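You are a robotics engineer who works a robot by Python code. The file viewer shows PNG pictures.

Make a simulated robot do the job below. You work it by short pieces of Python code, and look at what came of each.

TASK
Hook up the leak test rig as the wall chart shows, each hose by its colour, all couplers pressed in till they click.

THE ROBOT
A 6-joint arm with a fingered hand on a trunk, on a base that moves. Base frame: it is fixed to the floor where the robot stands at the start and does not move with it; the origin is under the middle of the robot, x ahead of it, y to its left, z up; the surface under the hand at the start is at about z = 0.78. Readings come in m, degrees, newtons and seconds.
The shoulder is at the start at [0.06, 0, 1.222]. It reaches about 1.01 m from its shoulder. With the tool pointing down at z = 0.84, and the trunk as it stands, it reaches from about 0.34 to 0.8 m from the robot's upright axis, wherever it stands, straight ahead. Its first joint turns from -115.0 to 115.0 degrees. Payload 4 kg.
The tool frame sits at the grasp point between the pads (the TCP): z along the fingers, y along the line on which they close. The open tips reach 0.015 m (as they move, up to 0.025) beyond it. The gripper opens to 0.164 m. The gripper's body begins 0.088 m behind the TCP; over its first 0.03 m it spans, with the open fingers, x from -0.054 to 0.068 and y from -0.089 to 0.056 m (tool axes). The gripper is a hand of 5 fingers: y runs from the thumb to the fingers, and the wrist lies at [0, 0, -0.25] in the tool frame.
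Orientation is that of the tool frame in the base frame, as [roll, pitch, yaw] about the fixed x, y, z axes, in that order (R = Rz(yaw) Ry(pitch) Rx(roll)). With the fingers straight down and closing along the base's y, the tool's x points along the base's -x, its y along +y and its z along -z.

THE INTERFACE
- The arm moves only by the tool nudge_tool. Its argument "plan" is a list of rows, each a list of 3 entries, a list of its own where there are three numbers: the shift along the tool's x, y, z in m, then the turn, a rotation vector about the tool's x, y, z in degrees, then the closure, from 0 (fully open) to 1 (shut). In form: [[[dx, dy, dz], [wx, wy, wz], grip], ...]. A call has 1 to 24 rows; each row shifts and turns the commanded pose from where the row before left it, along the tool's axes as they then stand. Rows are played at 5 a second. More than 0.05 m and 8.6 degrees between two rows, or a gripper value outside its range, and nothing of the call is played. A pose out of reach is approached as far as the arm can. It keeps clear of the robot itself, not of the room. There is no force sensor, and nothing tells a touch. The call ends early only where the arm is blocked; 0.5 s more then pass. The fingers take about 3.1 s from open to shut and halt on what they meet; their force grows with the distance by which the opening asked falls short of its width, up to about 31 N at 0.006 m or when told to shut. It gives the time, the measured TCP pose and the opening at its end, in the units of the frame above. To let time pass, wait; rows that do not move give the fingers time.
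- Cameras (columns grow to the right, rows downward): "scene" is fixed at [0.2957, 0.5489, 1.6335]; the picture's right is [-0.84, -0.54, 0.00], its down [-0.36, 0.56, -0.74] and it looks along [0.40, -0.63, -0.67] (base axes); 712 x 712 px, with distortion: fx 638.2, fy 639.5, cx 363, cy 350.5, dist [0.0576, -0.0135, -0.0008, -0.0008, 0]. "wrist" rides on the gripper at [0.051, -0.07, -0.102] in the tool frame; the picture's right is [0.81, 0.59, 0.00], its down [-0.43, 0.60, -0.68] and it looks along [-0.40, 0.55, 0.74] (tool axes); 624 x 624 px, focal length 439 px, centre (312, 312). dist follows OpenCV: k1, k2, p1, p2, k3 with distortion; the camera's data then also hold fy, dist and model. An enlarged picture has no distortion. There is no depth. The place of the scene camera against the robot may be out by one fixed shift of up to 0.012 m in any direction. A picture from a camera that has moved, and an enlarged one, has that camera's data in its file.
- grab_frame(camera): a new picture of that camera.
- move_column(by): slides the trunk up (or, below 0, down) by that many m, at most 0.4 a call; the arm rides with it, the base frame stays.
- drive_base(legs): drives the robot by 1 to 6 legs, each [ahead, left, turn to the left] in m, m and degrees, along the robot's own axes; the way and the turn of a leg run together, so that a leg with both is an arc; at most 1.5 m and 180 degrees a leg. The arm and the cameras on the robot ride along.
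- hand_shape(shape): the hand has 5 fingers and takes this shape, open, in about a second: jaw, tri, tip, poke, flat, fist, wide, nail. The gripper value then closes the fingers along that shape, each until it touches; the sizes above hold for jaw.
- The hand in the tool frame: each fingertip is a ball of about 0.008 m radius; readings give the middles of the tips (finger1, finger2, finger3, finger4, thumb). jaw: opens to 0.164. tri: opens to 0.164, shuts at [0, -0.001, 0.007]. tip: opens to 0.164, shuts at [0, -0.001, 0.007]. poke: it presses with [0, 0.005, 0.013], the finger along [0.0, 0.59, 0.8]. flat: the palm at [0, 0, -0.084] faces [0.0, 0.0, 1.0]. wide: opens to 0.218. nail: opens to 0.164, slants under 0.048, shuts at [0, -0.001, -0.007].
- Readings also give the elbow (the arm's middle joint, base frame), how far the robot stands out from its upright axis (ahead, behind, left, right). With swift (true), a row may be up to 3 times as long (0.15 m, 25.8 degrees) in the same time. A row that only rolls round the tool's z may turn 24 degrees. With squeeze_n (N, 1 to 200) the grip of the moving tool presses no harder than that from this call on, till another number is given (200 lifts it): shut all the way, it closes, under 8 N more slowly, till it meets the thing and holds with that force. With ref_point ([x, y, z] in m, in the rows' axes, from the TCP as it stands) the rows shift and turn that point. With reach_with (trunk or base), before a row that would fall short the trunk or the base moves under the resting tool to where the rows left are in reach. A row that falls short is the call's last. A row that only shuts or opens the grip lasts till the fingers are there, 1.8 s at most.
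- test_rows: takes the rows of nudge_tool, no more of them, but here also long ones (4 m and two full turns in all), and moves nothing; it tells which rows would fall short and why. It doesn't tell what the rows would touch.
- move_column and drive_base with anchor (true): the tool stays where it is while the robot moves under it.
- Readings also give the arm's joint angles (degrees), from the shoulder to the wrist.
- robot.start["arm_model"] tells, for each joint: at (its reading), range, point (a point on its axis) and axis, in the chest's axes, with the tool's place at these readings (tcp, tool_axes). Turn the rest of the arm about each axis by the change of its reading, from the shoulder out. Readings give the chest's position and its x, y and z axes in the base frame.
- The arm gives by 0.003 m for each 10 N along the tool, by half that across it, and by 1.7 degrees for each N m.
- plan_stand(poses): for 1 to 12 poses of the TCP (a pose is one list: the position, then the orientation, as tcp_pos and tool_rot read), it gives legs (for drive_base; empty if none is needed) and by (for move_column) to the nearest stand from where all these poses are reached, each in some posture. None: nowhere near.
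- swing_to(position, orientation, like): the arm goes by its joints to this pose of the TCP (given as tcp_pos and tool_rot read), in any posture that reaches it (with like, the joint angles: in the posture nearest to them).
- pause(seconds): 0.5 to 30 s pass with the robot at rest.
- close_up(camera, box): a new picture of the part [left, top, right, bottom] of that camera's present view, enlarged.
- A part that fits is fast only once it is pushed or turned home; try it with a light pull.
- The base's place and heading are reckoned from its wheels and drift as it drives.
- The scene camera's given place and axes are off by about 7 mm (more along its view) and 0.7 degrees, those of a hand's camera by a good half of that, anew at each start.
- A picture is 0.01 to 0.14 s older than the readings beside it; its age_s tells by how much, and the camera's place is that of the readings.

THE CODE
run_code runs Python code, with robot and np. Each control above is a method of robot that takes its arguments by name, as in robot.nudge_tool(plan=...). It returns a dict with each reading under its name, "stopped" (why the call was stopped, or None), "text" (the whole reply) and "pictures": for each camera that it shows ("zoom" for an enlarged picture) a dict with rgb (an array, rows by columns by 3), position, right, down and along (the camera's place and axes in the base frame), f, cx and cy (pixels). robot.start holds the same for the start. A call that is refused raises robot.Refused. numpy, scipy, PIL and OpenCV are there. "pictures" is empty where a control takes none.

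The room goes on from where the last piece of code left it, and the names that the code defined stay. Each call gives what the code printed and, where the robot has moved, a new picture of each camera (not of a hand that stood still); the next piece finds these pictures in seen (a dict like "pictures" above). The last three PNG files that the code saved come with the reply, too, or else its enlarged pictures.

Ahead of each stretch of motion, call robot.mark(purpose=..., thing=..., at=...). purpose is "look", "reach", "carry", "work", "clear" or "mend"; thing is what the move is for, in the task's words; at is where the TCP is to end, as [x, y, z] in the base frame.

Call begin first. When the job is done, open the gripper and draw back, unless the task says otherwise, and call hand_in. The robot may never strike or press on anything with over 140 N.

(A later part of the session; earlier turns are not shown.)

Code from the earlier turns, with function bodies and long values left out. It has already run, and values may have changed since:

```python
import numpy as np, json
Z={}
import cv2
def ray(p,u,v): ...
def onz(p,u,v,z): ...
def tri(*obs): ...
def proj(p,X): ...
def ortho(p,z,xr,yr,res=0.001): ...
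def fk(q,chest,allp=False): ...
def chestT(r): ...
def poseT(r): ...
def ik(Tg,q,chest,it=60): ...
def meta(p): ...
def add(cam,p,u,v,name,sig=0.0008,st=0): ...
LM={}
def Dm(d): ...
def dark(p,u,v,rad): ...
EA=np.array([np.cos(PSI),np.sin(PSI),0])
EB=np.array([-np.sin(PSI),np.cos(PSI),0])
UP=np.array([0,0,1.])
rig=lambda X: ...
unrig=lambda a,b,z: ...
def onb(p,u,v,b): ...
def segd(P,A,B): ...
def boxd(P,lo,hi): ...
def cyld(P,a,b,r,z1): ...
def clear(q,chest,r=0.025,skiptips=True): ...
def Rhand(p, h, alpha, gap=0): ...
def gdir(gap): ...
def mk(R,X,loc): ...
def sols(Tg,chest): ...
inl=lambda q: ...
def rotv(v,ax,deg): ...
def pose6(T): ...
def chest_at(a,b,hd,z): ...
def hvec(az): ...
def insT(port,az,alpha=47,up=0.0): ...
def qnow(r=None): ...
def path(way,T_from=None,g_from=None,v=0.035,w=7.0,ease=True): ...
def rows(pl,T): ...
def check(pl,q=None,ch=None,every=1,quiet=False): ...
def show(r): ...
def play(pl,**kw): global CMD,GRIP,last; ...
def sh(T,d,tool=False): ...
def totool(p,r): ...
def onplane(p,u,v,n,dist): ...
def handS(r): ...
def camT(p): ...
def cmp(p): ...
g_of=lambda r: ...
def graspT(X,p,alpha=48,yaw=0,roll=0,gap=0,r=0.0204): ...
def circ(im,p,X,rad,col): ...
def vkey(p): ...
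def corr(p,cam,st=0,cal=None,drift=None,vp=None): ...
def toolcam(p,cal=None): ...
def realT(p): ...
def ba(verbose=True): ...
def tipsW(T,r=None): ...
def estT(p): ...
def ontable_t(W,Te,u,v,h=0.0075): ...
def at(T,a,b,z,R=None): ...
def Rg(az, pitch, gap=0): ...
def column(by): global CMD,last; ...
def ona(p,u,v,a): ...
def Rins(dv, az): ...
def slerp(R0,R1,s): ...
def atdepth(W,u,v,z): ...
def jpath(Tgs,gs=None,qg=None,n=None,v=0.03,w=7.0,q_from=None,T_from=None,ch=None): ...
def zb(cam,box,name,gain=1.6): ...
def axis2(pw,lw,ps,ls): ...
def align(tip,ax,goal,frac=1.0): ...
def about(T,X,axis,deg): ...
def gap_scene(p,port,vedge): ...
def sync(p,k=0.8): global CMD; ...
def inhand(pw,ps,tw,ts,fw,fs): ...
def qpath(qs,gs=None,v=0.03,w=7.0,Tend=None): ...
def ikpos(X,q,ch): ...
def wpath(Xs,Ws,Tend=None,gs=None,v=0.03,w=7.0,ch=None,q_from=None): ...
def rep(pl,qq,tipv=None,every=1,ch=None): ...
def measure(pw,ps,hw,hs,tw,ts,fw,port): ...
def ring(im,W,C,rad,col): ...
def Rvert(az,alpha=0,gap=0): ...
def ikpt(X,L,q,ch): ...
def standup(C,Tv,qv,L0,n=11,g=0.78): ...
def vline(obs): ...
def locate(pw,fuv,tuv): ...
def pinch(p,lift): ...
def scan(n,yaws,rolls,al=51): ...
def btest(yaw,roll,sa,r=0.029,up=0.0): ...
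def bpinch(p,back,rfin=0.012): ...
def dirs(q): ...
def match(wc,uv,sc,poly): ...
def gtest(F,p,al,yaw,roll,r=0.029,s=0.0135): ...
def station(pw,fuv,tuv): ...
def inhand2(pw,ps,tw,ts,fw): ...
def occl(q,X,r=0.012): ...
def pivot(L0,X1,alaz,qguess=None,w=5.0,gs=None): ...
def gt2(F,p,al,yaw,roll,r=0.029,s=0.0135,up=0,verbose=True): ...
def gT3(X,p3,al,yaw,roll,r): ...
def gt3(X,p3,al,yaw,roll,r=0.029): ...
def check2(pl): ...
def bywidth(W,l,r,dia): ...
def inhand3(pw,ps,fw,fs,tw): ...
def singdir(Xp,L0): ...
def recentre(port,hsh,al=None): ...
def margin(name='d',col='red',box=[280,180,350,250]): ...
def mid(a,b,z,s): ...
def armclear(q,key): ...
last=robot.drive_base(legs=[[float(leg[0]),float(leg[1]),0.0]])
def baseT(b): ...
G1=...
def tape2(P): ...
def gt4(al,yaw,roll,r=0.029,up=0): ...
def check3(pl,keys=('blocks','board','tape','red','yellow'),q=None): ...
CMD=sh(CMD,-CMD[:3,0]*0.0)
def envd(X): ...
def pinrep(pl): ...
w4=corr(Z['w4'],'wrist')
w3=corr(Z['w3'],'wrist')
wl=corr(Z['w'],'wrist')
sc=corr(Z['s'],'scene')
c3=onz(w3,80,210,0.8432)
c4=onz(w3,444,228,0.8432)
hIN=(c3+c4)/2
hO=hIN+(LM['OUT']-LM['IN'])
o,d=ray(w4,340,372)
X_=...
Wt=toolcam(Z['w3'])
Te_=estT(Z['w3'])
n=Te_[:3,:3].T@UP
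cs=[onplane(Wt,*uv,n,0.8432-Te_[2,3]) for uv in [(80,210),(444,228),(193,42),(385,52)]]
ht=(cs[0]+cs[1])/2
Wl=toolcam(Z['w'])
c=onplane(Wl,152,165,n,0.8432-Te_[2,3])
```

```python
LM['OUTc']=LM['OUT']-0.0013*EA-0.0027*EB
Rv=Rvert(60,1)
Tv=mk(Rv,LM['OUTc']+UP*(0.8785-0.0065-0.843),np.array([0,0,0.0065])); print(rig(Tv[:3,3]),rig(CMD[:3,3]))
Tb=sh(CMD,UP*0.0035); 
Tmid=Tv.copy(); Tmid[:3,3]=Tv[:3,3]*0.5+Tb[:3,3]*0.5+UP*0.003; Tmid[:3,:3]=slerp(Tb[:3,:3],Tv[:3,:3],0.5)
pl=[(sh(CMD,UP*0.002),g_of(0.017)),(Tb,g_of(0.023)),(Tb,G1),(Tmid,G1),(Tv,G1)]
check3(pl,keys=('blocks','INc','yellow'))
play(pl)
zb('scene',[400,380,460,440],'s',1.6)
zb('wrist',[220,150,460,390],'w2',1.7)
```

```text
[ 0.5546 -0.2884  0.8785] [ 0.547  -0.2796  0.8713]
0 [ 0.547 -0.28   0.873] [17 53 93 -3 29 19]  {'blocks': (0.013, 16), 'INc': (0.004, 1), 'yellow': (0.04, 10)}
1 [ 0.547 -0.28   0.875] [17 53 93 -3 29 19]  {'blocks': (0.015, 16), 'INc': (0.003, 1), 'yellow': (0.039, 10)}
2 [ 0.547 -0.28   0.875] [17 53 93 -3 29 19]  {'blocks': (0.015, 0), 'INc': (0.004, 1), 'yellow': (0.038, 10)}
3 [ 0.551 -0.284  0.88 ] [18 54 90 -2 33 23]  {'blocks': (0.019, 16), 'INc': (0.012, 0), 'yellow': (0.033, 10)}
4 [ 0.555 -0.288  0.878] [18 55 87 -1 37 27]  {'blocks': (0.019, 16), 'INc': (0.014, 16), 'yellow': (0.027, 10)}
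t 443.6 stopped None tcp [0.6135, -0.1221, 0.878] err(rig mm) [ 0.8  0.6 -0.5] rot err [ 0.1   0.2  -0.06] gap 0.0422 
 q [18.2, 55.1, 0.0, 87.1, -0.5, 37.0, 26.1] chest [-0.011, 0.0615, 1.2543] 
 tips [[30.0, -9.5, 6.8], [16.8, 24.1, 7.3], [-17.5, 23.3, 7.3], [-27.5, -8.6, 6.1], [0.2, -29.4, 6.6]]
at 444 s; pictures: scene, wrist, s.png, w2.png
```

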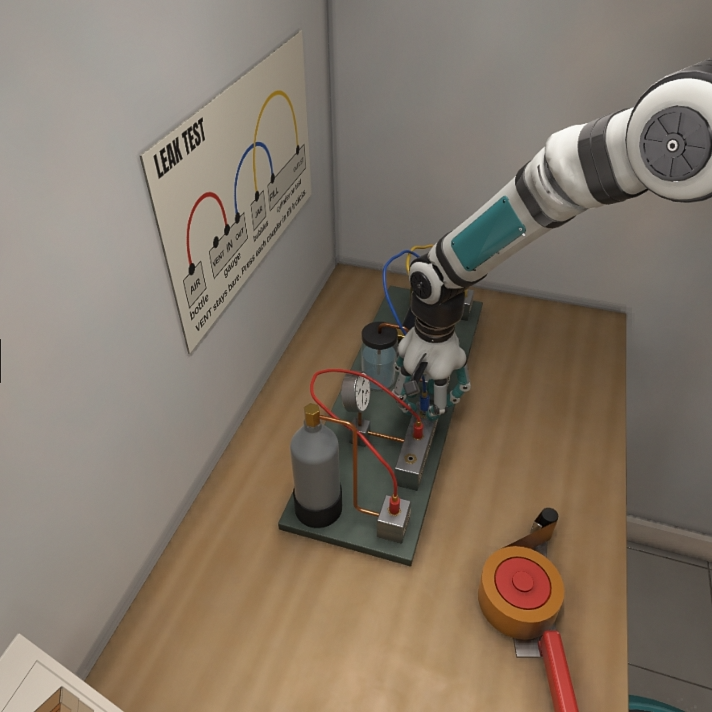

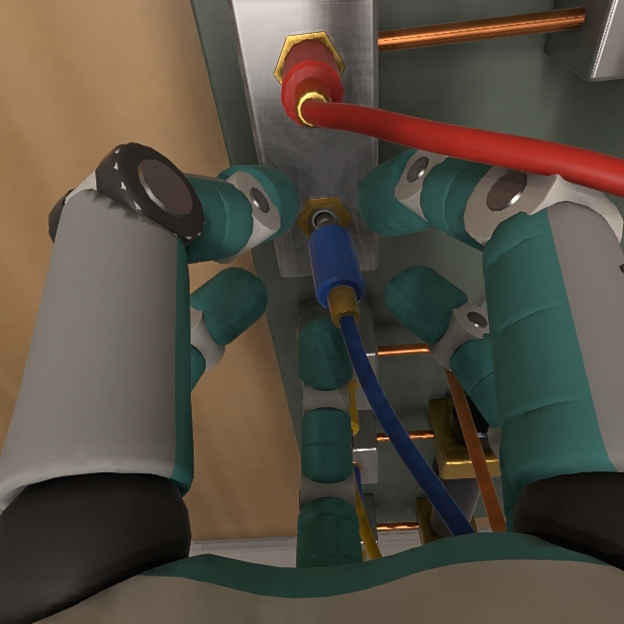

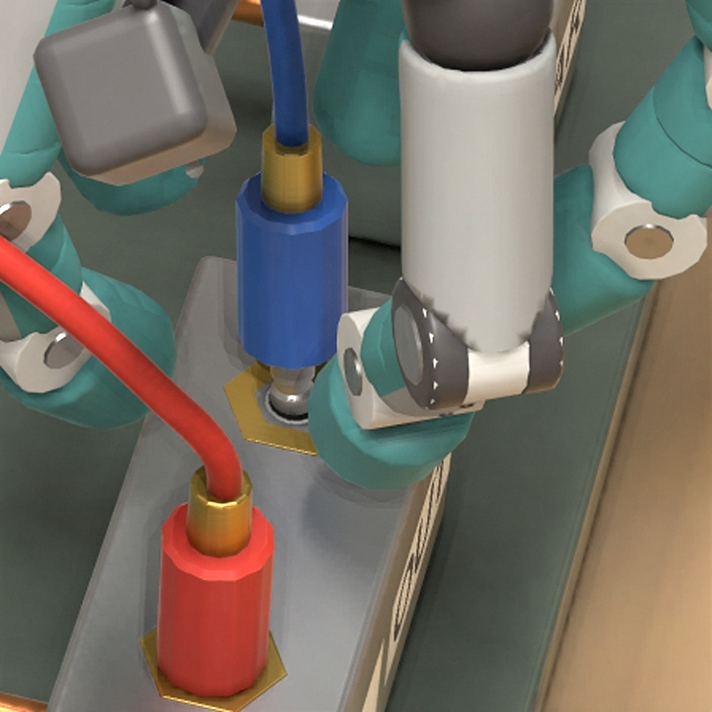

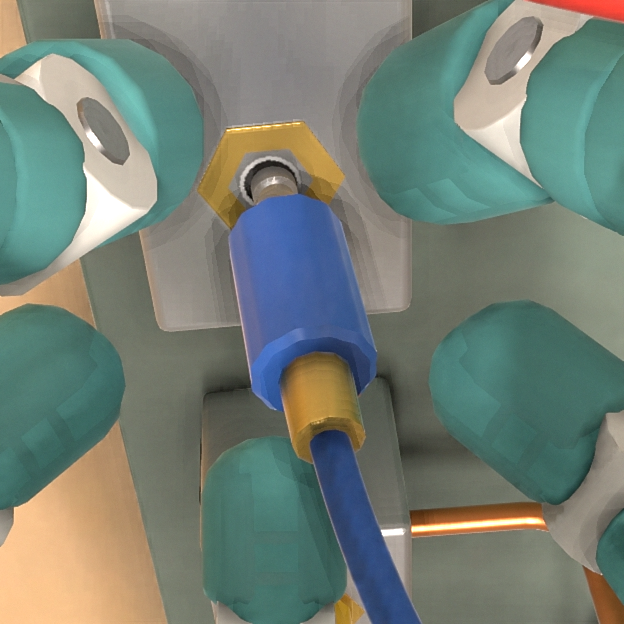

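```python
Wt=toolcam(Z['w2']); Te_=estT(Z['w2']); n=Te_[:3,:3].T@UP
ht=onplane(Wt,270,182,n,0.8432-Te_[2,3]); print('hole in tool',ht)
hw=CMD[:3,:3]@ht+CMD[:3,3]; ax0=CMD[:3,:3]@np.array([0,0,0.0065])+CMD[:3,3]; off=hw-ax0; off[2]=0; print('off',rig(off)*1000)
o,d=ray(Wt,331,440)
for s_ in (0.122,0.125,0.128,0.131):
    f_=o+d*s_; print(np.round(f_,4),round(np.linalg.norm(f_-ht),4))
```

```text
hole in tool [ 0.0008 -0.0018  0.0349]
off [0.0274 1.5103 0.    ]
[ 0.0053  0.0014 -0.0182] 0.0534
[ 0.0043  0.0032 -0.016 ] 0.0513
[ 0.0033  0.0049 -0.0139] 0.0493
[ 0.0022  0.0067 -0.0117] 0.0474
at 444 s; pictures: none, as the robot has not moved
```

```python
Tv=sh(CMD,off*0.7-UP*0.0015)
play([(Tv,g_of(0.023)),(Tv,g_of(0.017)),(Tv,1.0)],squeeze_n=30)
print(margin(col='blue'))
zb('scene',[400,380,460,440],'s',1.6)
zb('wrist',[220,150,460,390],'w2',1.7)
zb('wrist',[280,180,350,250],'d',2.0)
```

```text
t 445.7 stopped None tcp [0.6122, -0.1224, 0.8777] err(rig mm) [-0.5 -0.3  0.7] rot err [ 0.    0.1  -0.17] gap 0.0158 
 q [18.1, 55.0, 0.0, 87.4, -0.6, 36.6, 26.2] chest [-0.0112, 0.0616, 1.2543] 
 tips [[11.9, -2.8, 4.1], [8.3, 10.7, 4.2], [-8.0, 9.8, 4.1], [-10.9, -3.8, 4.0], [0.6, -10.6, 3.4]]
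(192, None)
at 446 s; pictures: scene, wrist, s.png, w2.png, d.png
```

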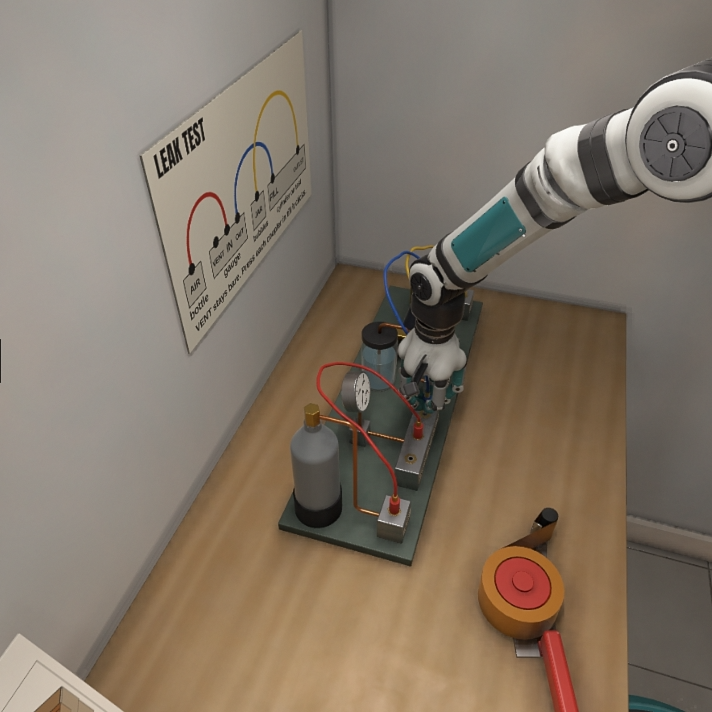

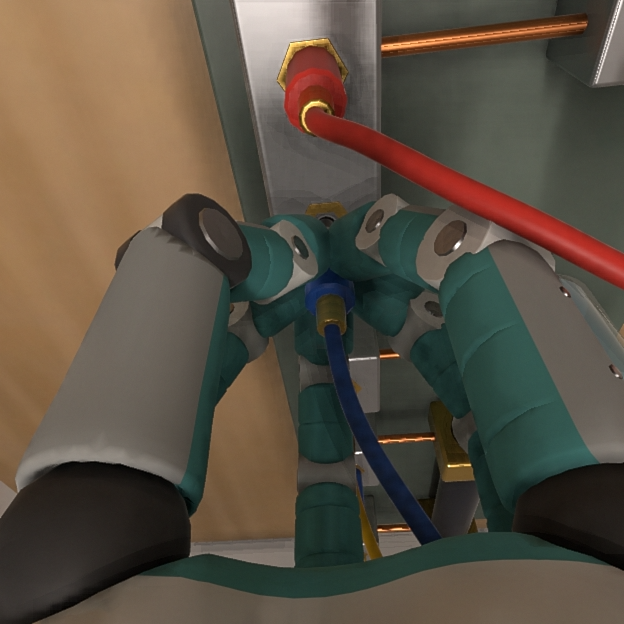

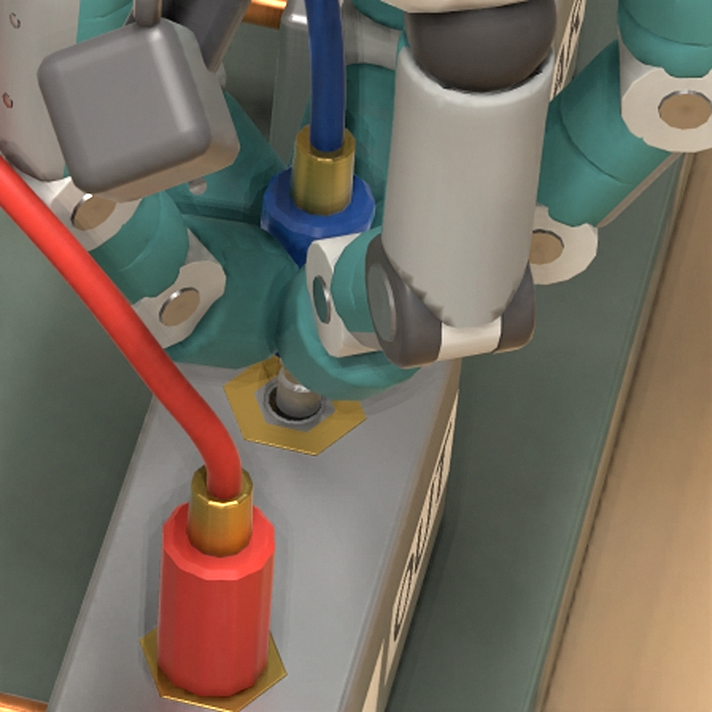

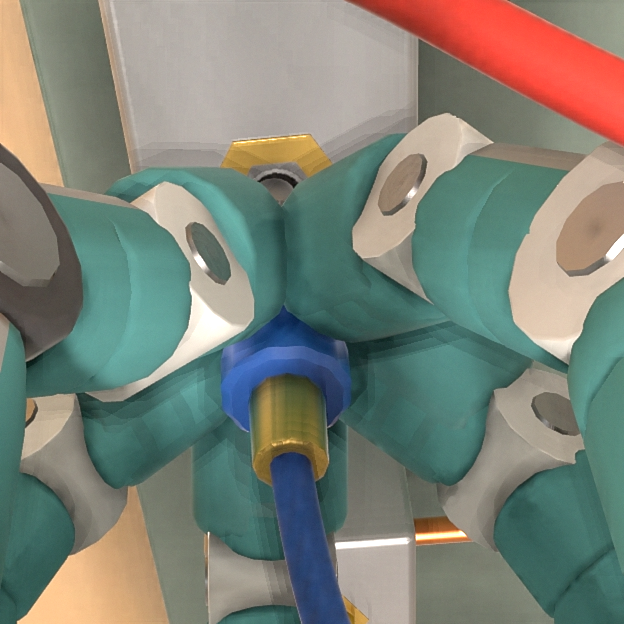

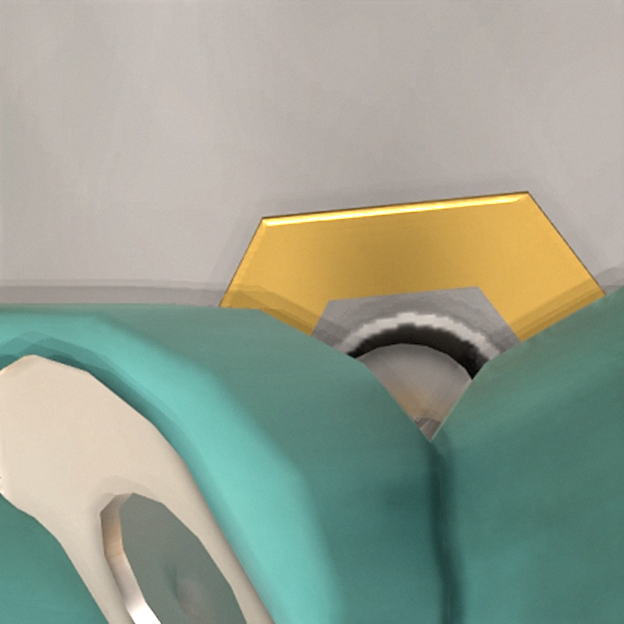

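```python
Wt=toolcam(Z['d']); Te_=estT(Z['d']); n=Te_[:3,:3].T@UP
c1=onplane(Wt,263,218,n,0.8432-Te_[2,3]); c2=onplane(Wt,527,193,n,0.8432-Te_[2,3]); print(np.linalg.norm(c1-c2))
R=Te_[:3,:3]; ht=(c1+c2)/2+R.T@(-EB*0.0091); print('hole in tool',ht)
W2=toolcam(Z['w2']); sc=corr(Z['s'],'scene')
# coupler top: wrist ray in tool -> relative to hole, rig axes
o,d=ray(W2,290,458)
for s_ in np.arange(0.118,0.131,0.002):
    f_=o+d*s_; v=R@(f_-ht); dia=77*((f_-o)@W2['along'])/W2['f']
    print(round(s_,3),np.round(f_*1000,1),'rel',np.round(rig(v)*1000,1),'dia %.2f'%(dia*1000),'scene',np.round(proj(sc,LM['OUT']+v)-proj(sc,LM['OUT'])+np.array([293,403])))
print('red ref',proj(sc,LM['IN']+UP*0.036)-proj(sc,LM['IN']))
```

```text
0.010537891288720715
hole in tool [0.0004 0.0004 0.0346]
0.118 [  2.4  -2.3 -22.2] rel [-0.2  4.2 56.7] dia 7.95 scene [315. 144.]
0.12 [  1.6  -1.1 -20.8] rel [-0.2  2.7 55.3] dia 8.08 scene [317. 144.]
0.122 [  0.9   0.  -19.3] rel [-0.3  1.3 53.9] dia 8.21 scene [319. 144.]
0.124 [  0.1   1.2 -17.9] rel [-0.3 -0.1 52.5] dia 8.35 scene [321. 145.]
0.126 [ -0.6   2.4 -16.5] rel [-0.4 -1.5 51.1] dia 8.48 scene [323. 145.]
0.128 [ -1.4   3.6 -15.1] rel [-0.4 -2.9 49.7] dia 8.62 scene [325. 145.]
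0.13 [ -2.2   4.8 -13.6] rel [-0.5 -4.3 48.2] dia 8.75 scene [327. 145.]
red ref [  16.0602 -175.7333]
at 446 s; pictures: none, as the robot has not moved
```

```python
Tv=CMD.copy(); print(Tv[2,3])
def tz(z): 
    T=Tv.copy(); T[2,3]=z; return T
robot.mark(purpose='work',thing='press second blue coupler home in OUT',at=tz(0.863)[:3,3].tolist())
play([(tz(z),1.0) for z in (0.875,0.872,0.869,0.866,0.863,0.860,0.857)])
print(margin(col='blue'))
zb('scene',[400,380,460,440],'s',1.6)
zb('wrist',[220,150,460,390],'w2',1.7)
zb('wrist',[280,200,360,280],'d',2.2)
```

```text
0.8769687909552631
t 447.6 stopped None tcp [0.6128, -0.1218, 0.8622] err(rig mm) [0.2 0.1 5.2] rot err [ 0.1   0.   -0.27] gap 0.016 
 q [18.0, 57.1, 0.0, 86.1, -0.7, 35.8, 26.3] chest [-0.0109, 0.0623, 1.2544] 
 tips [[11.9, -2.8, 4.1], [8.3, 10.7, 4.2], [-8.0, 9.8, 4.1], [-10.9, -3.8, 4.0], [0.6, -10.6, 3.4]]
(416, None)
at 448 s; pictures: scene, wrist, s.png, w2.png, d.png
```

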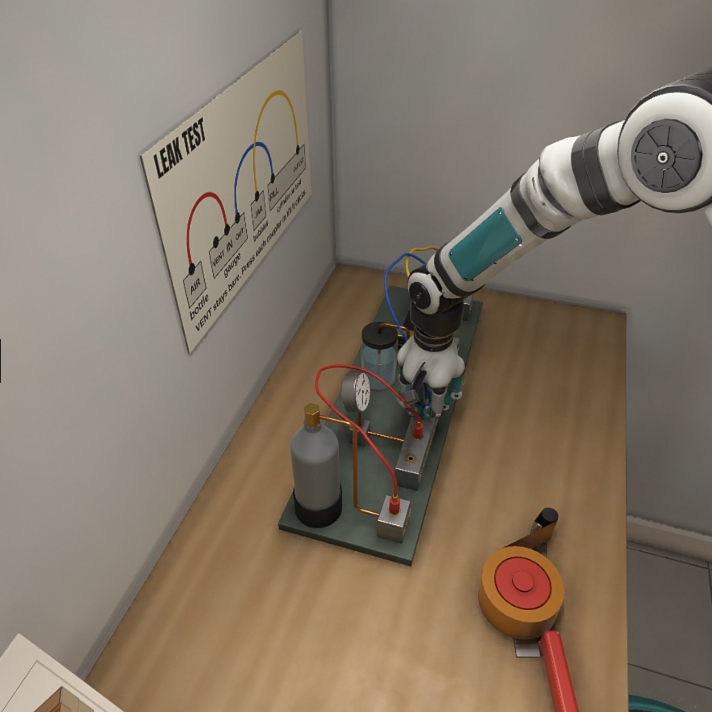

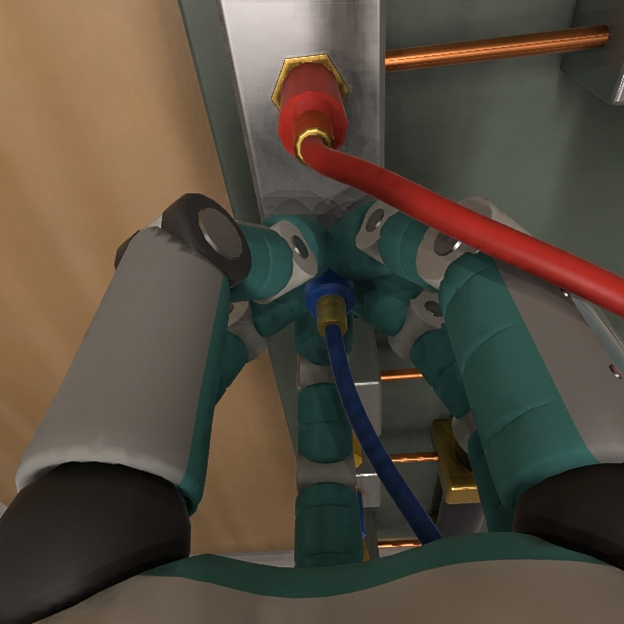

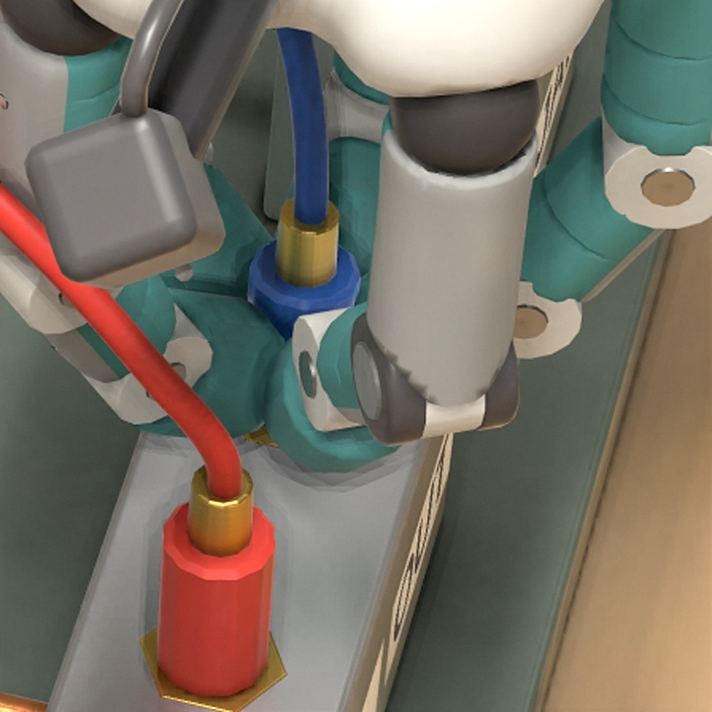

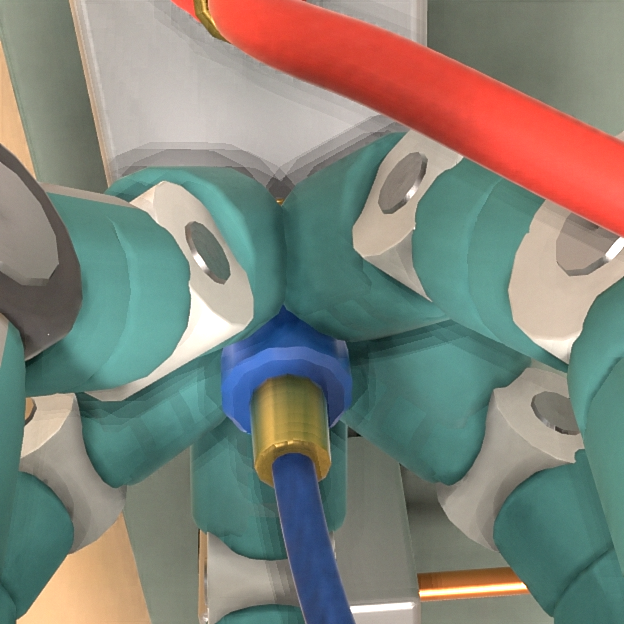

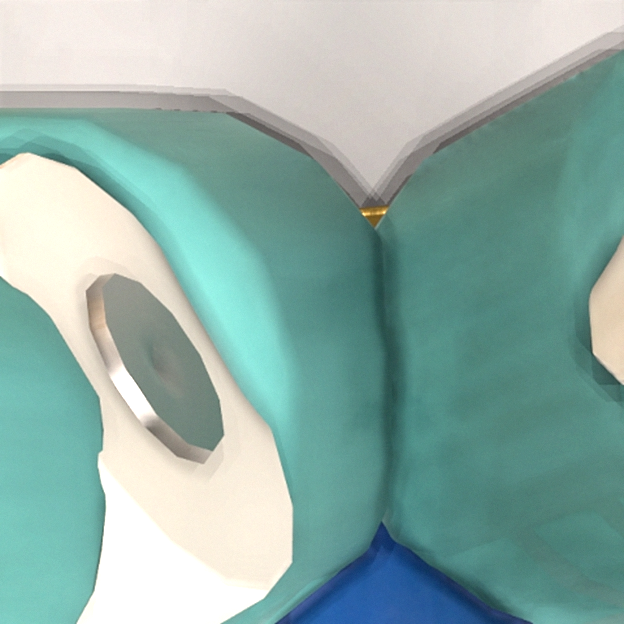

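```python
sc=corr(Z['s'],'scene')
print('red top pred',proj(sc,LM['IN']+UP*0.036),'obs (222,483); blue top pred',proj(sc,LM['OUT']+UP*0.036),'obs (309,212); per mm',proj(sc,LM['OUT']+UP*0.037)-proj(sc,LM['OUT']+UP*0.036))
print('holes pred',proj(sc,LM['IN']),proj(sc,LM['OUT']))
Wt=toolcam(Z['d']); o,d=ray(Wt,373,208); R=estT(Z['d'])[:3,:3]
# near edge of the nut lies 9.1 mm to the left of the tool axis
for s_ in np.arange(0.140,0.152,0.002):
    f_=o+d*s_; print(np.round(f_*1000,1),np.round(rig(R@f_)*1000,1))
print('realT z',realT(Z['d'])[2,3],'fk',fk(qnow(),chestT(last))[2,3])
```

```text
red top pred [227.8044 479.0088] obs (222,483); blue top pred [310.9153 224.0061] obs (309,212); per mm [ 0.4935 -4.9895]
holes pred [211.7442 654.7421] [293.5524 399.5569]
[  7.6 -10.   12.8] [  1.6  12.3 -12.9]
[ 7.1 -9.2 14.5] [  1.6  11.2 -14.6]
[ 6.5 -8.3 16.2] [  1.6  10.2 -16.3]
[ 5.9 -7.4 17.9] [  1.6   9.1 -18. ]
[ 5.4 -6.5 19.6] [  1.5   8.  -19.7]
[ 4.8 -5.6 21.3] [  1.5   7.  -21.4]
realT z 0.8601967797139599 fk 0.8634627702002116
at 448 s; pictures: none, as the robot has not moved
```

```python
zb('scene',[412,388,442,418],'s0',1.6)
play([(tz(0.855),1.0),(tz(0.8525),1.0)])
zb('scene',[412,388,442,418],'s',1.6)
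zb('wrist',[220,150,460,390],'w2',1.7)
print('realT z',realT(Z['w2'])[2,3],'fk',fk(qnow(),chestT(last))[2,3])
```

```text
t 448.1 stopped None tcp [0.6128, -0.1218, 0.8619] err(rig mm) [0.2 0.1 9.4] rot err [-0.2   0.11 -0.27] gap 0.016 
 q [18.0, 57.3, 0.0, 86.0, -0.6, 35.6, 26.3] chest [-0.0124, 0.0618, 1.2549] 
 tips [[11.9, -2.8, 4.1], [8.2, 9.9, 3.6], [-8.0, 9.8, 4.1], [-10.9, -3.8, 4.0], [0.6, -10.6, 3.4]]
realT z 0.8614588439086742 fk 0.8630647826959152
at 448 s; pictures: scene, wrist, s0.png, s.png, w2.png
```

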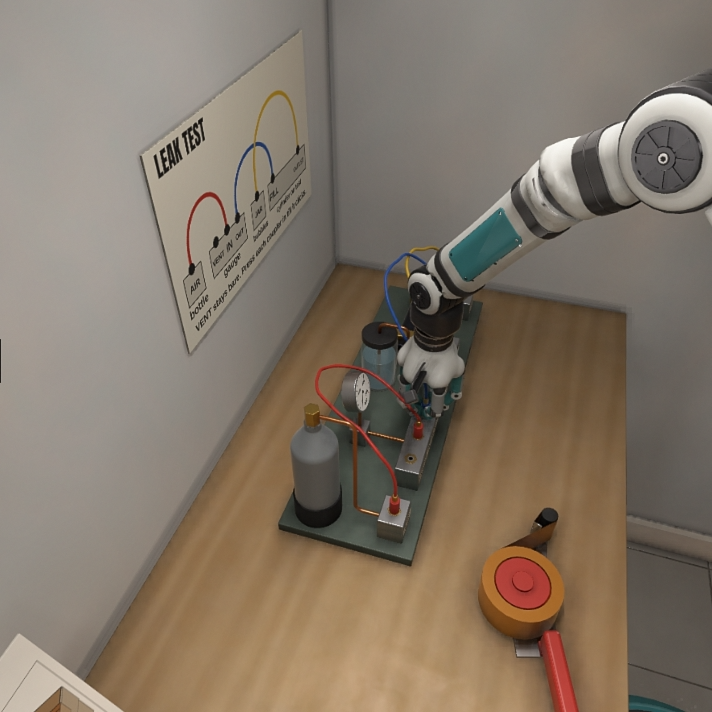

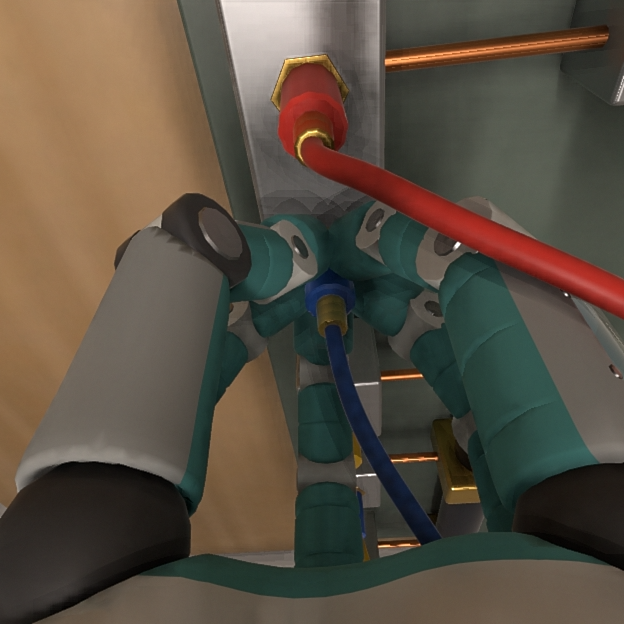

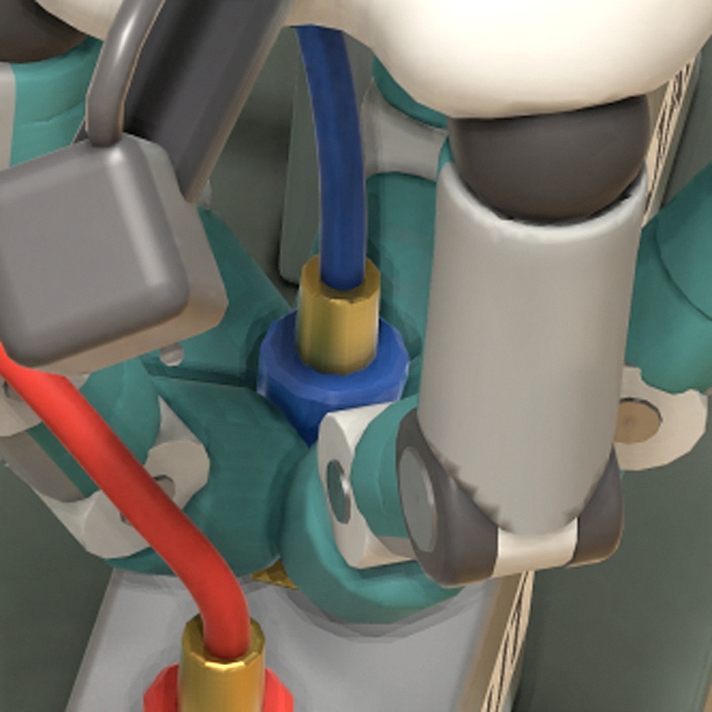

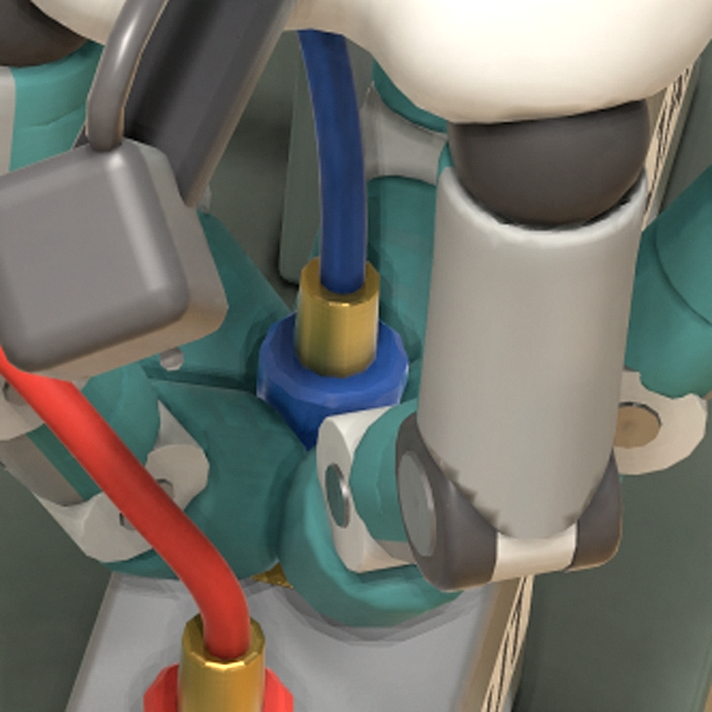

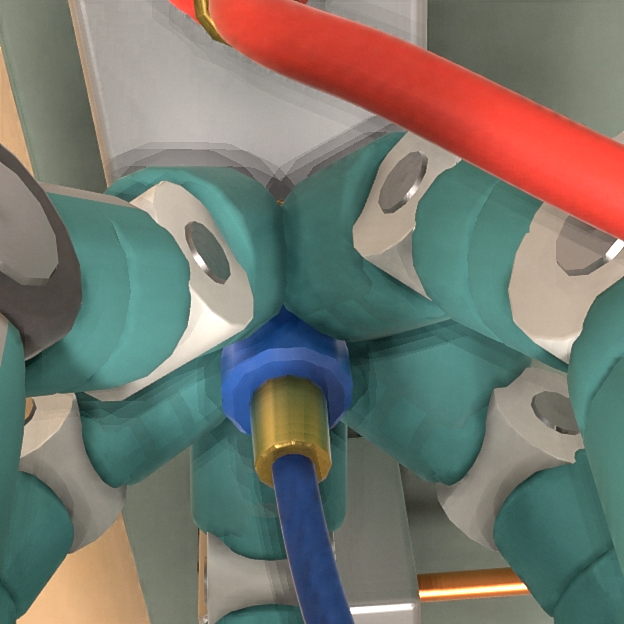

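```python
sc=corr(Z['s'],'scene')
r_=proj(sc,LM['IN']+UP*0.036); b_=proj(sc,LM['OUT']+UP*0.036); pm=proj(sc,LM['OUT']+UP*0.037)-b_
print(r_,b_,pm)
obs_r=np.array([223,639]); obs_b=np.array([340,281])
print('excess px',(obs_b-obs_r)-(b_-r_),'mm',((obs_b-obs_r)-(b_-r_))[1]/pm[1])
# wrist: compare red and blue ferrule tops on their port axes
zb('wrist',[265,45,365,175],'w3',1.6)
zb('wrist',[295,270,365,345],'w4',2.2)
```

```text
[230.9034 632.6014] [342.7654 289.3838] [ 0.6642 -6.7156]
excess px [  5.138  -14.7825] mm 2.2012110730554904
at 448 s; pictures: w3.png, w4.png
```

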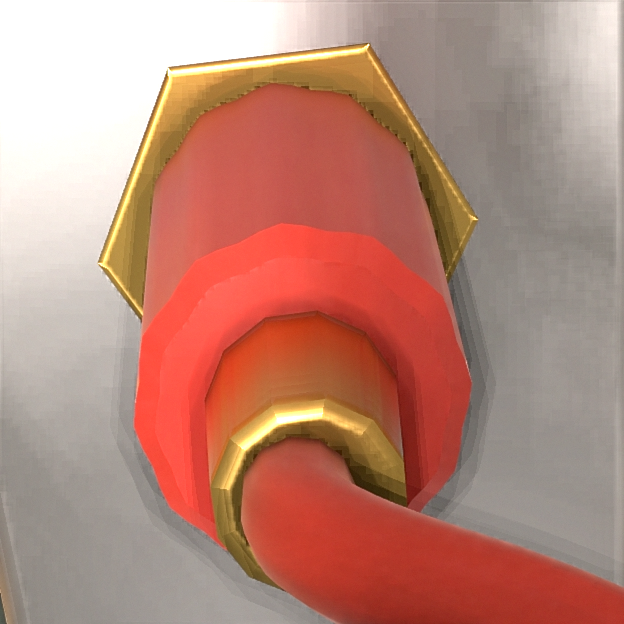

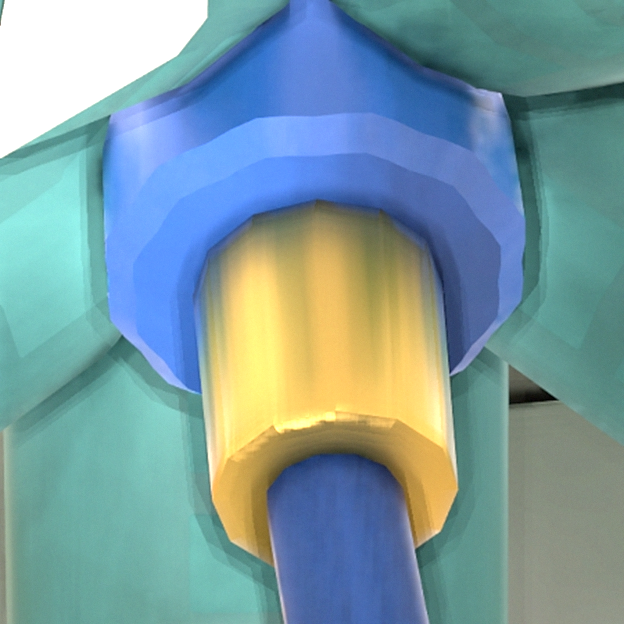

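```python
robot.mark(purpose='work',thing='light pull on blue coupler in OUT',at=tz(0.865)[:3,3].tolist())
play([(tz(0.857),1.0),(tz(0.861),1.0),(tz(0.8628),1.0)])
zb('scene',[412,388,442,418],'s0',1.6)
print('fk',fk(qnow(),chestT(last))[2,3])
play([(tz(0.864),1.0),(tz(0.8652),1.0)])
zb('scene',[412,388,442,418],'s1',1.6)
zb('wrist',[280,200,360,280],'d',2.2)
print('realT z',realT(Z['d'])[2,3],'fk',fk(qnow(),chestT(last))[2,3])
def shift(a,b,box):
    A=cv2.cvtColor(Z[a]['rgb'],cv2.COLOR_RGB2GRAY).astype(np.float32); B=cv2.cvtColor(Z[b]['rgb'],cv2.COLOR_RGB2GRAY).astype(np.float32)
    x0,y0,x1,y1=box; t=A[y0:y1,x0:x1]; m=cv2.matchTemplate(B[y0-40:y1+40,x0-20:x1+20],t,cv2.TM_CCOEFF_NORMED); i=np.unravel_index(m.argmax(),m.shape); return i[1]-20,i[0]-40,m.max()
print('ferrule',shift('s','s0',(295,250,385,385)),shift('s','s1',(295,250,385,385)),'thumb',shift('s','s0',(400,420,620,590)),shift('s','s1',(400,420,620,590)))
```

```text
t 449.0 stopped None tcp [0.6126, -0.1217, 0.8625] err(rig mm) [ 0.1  0.2 -0.3] rot err [ 0.1   0.   -0.27] gap 0.0159 
 q [18.0, 56.9, 0.0, 86.4, -0.6, 35.8, 26.3] chest [-0.0108, 0.0625, 1.2538] 
 tips [[11.9, -2.8, 4.1], [7.6, 9.8, 4.7], [-8.0, 9.8, 4.1], [-10.9, -3.8, 4.0], [0.6, -10.6, 3.4]]
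fk 0.8628675908467969
t 449.6 stopped None tcp [0.6125, -0.1217, 0.8627] err(rig mm) [-0.   0.2 -2.5] rot err [ 0.1   0.   -0.27] gap 0.0156 
 q [18.0, 56.8, 0.0, 86.6, -0.6, 35.7, 26.3] chest [-0.0098, 0.0614, 1.2544] 
 tips [[12.2, -3.4, 4.4], [7.6, 9.8, 4.7], [-8.0, 9.8, 4.1], [-10.9, -3.8, 4.0], [0.6, -10.6, 3.4]]
realT z 0.8614207045979022 fk 0.8631350381310865
ferrule (np.int64(2), np.int64(1), np.float32(0.98706734)) (np.int64(2), np.int64(2), np.float32(0.9867042)) thumb (np.int64(1), np.int64(-4), np.float32(0.9940125)) (np.int64(2), np.int64(-6), np.float32(0.9944736))
at 450 s; pictures: scene, wrist, s0.png, s1.png, d.png
```

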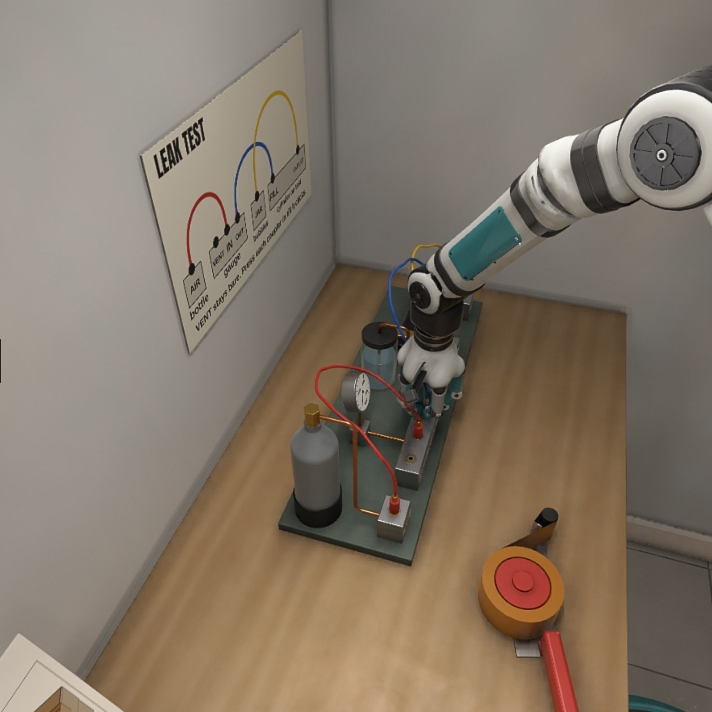

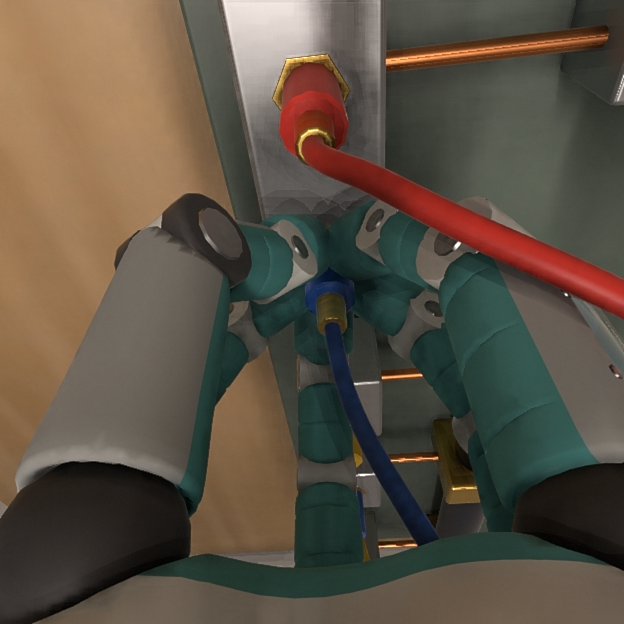

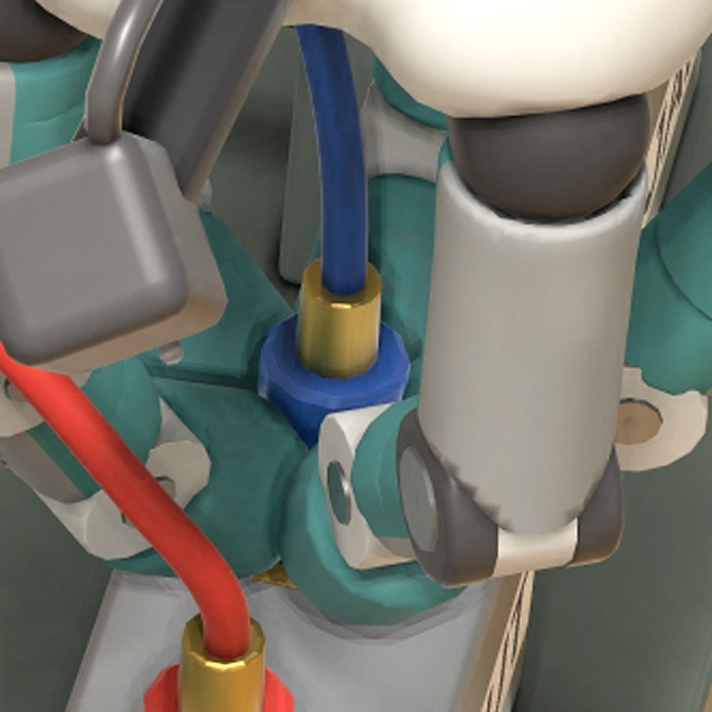

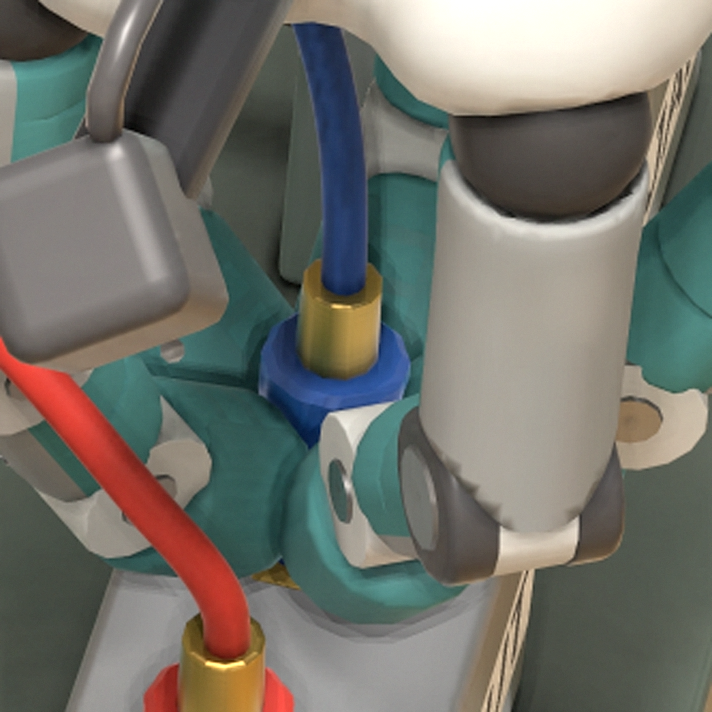

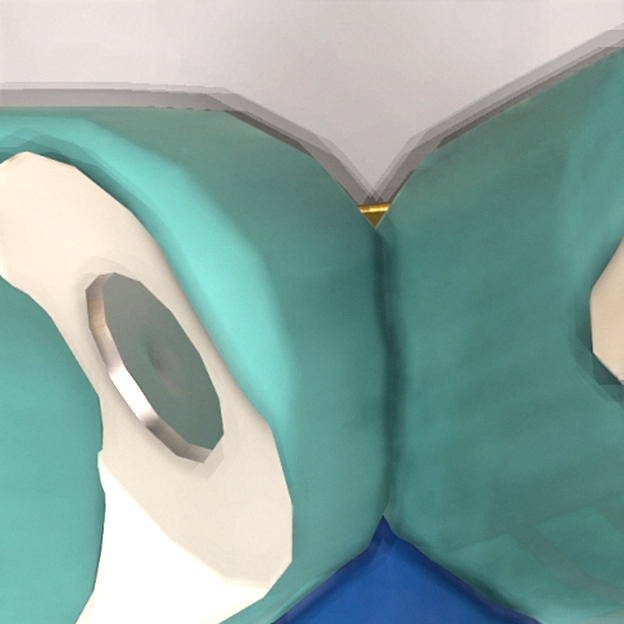

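```python
robot.mark(purpose='clear',thing='let go of the blue coupler in OUT',at=unrig(0.43,-0.27,0.98).tolist())
play([(tz(0.8628),1.0),(tz(0.8628),0.93),(tz(0.863),0.83),(tz(0.866),G1),(tz(0.876),G1),(tz(0.888),G1),(tz(0.895),G1)])
zb('scene',[400,385,455,440],'s',1.6)
zb('wrist',[250,140,390,280],'w2',1.7)
```

```text
t 452.2 stopped None tcp [0.6129, -0.1208, 0.8941] err(rig mm) [ 0.6  1.  -0.9] rot err [ 0.    0.   -0.27] gap 0.0412 
 q [18.0, 52.9, 0.0, 88.3, -0.6, 37.8, 26.2] chest [-0.0102, 0.0614, 1.2545] 
 tips [[28.0, -9.4, 7.8], [17.1, 22.8, 6.5], [-17.5, 22.9, 6.7], [-28.2, -9.0, 6.4], [0.5, -28.7, 7.0]]
at 452 s; pictures: scene, wrist, s.png, w2.png
```

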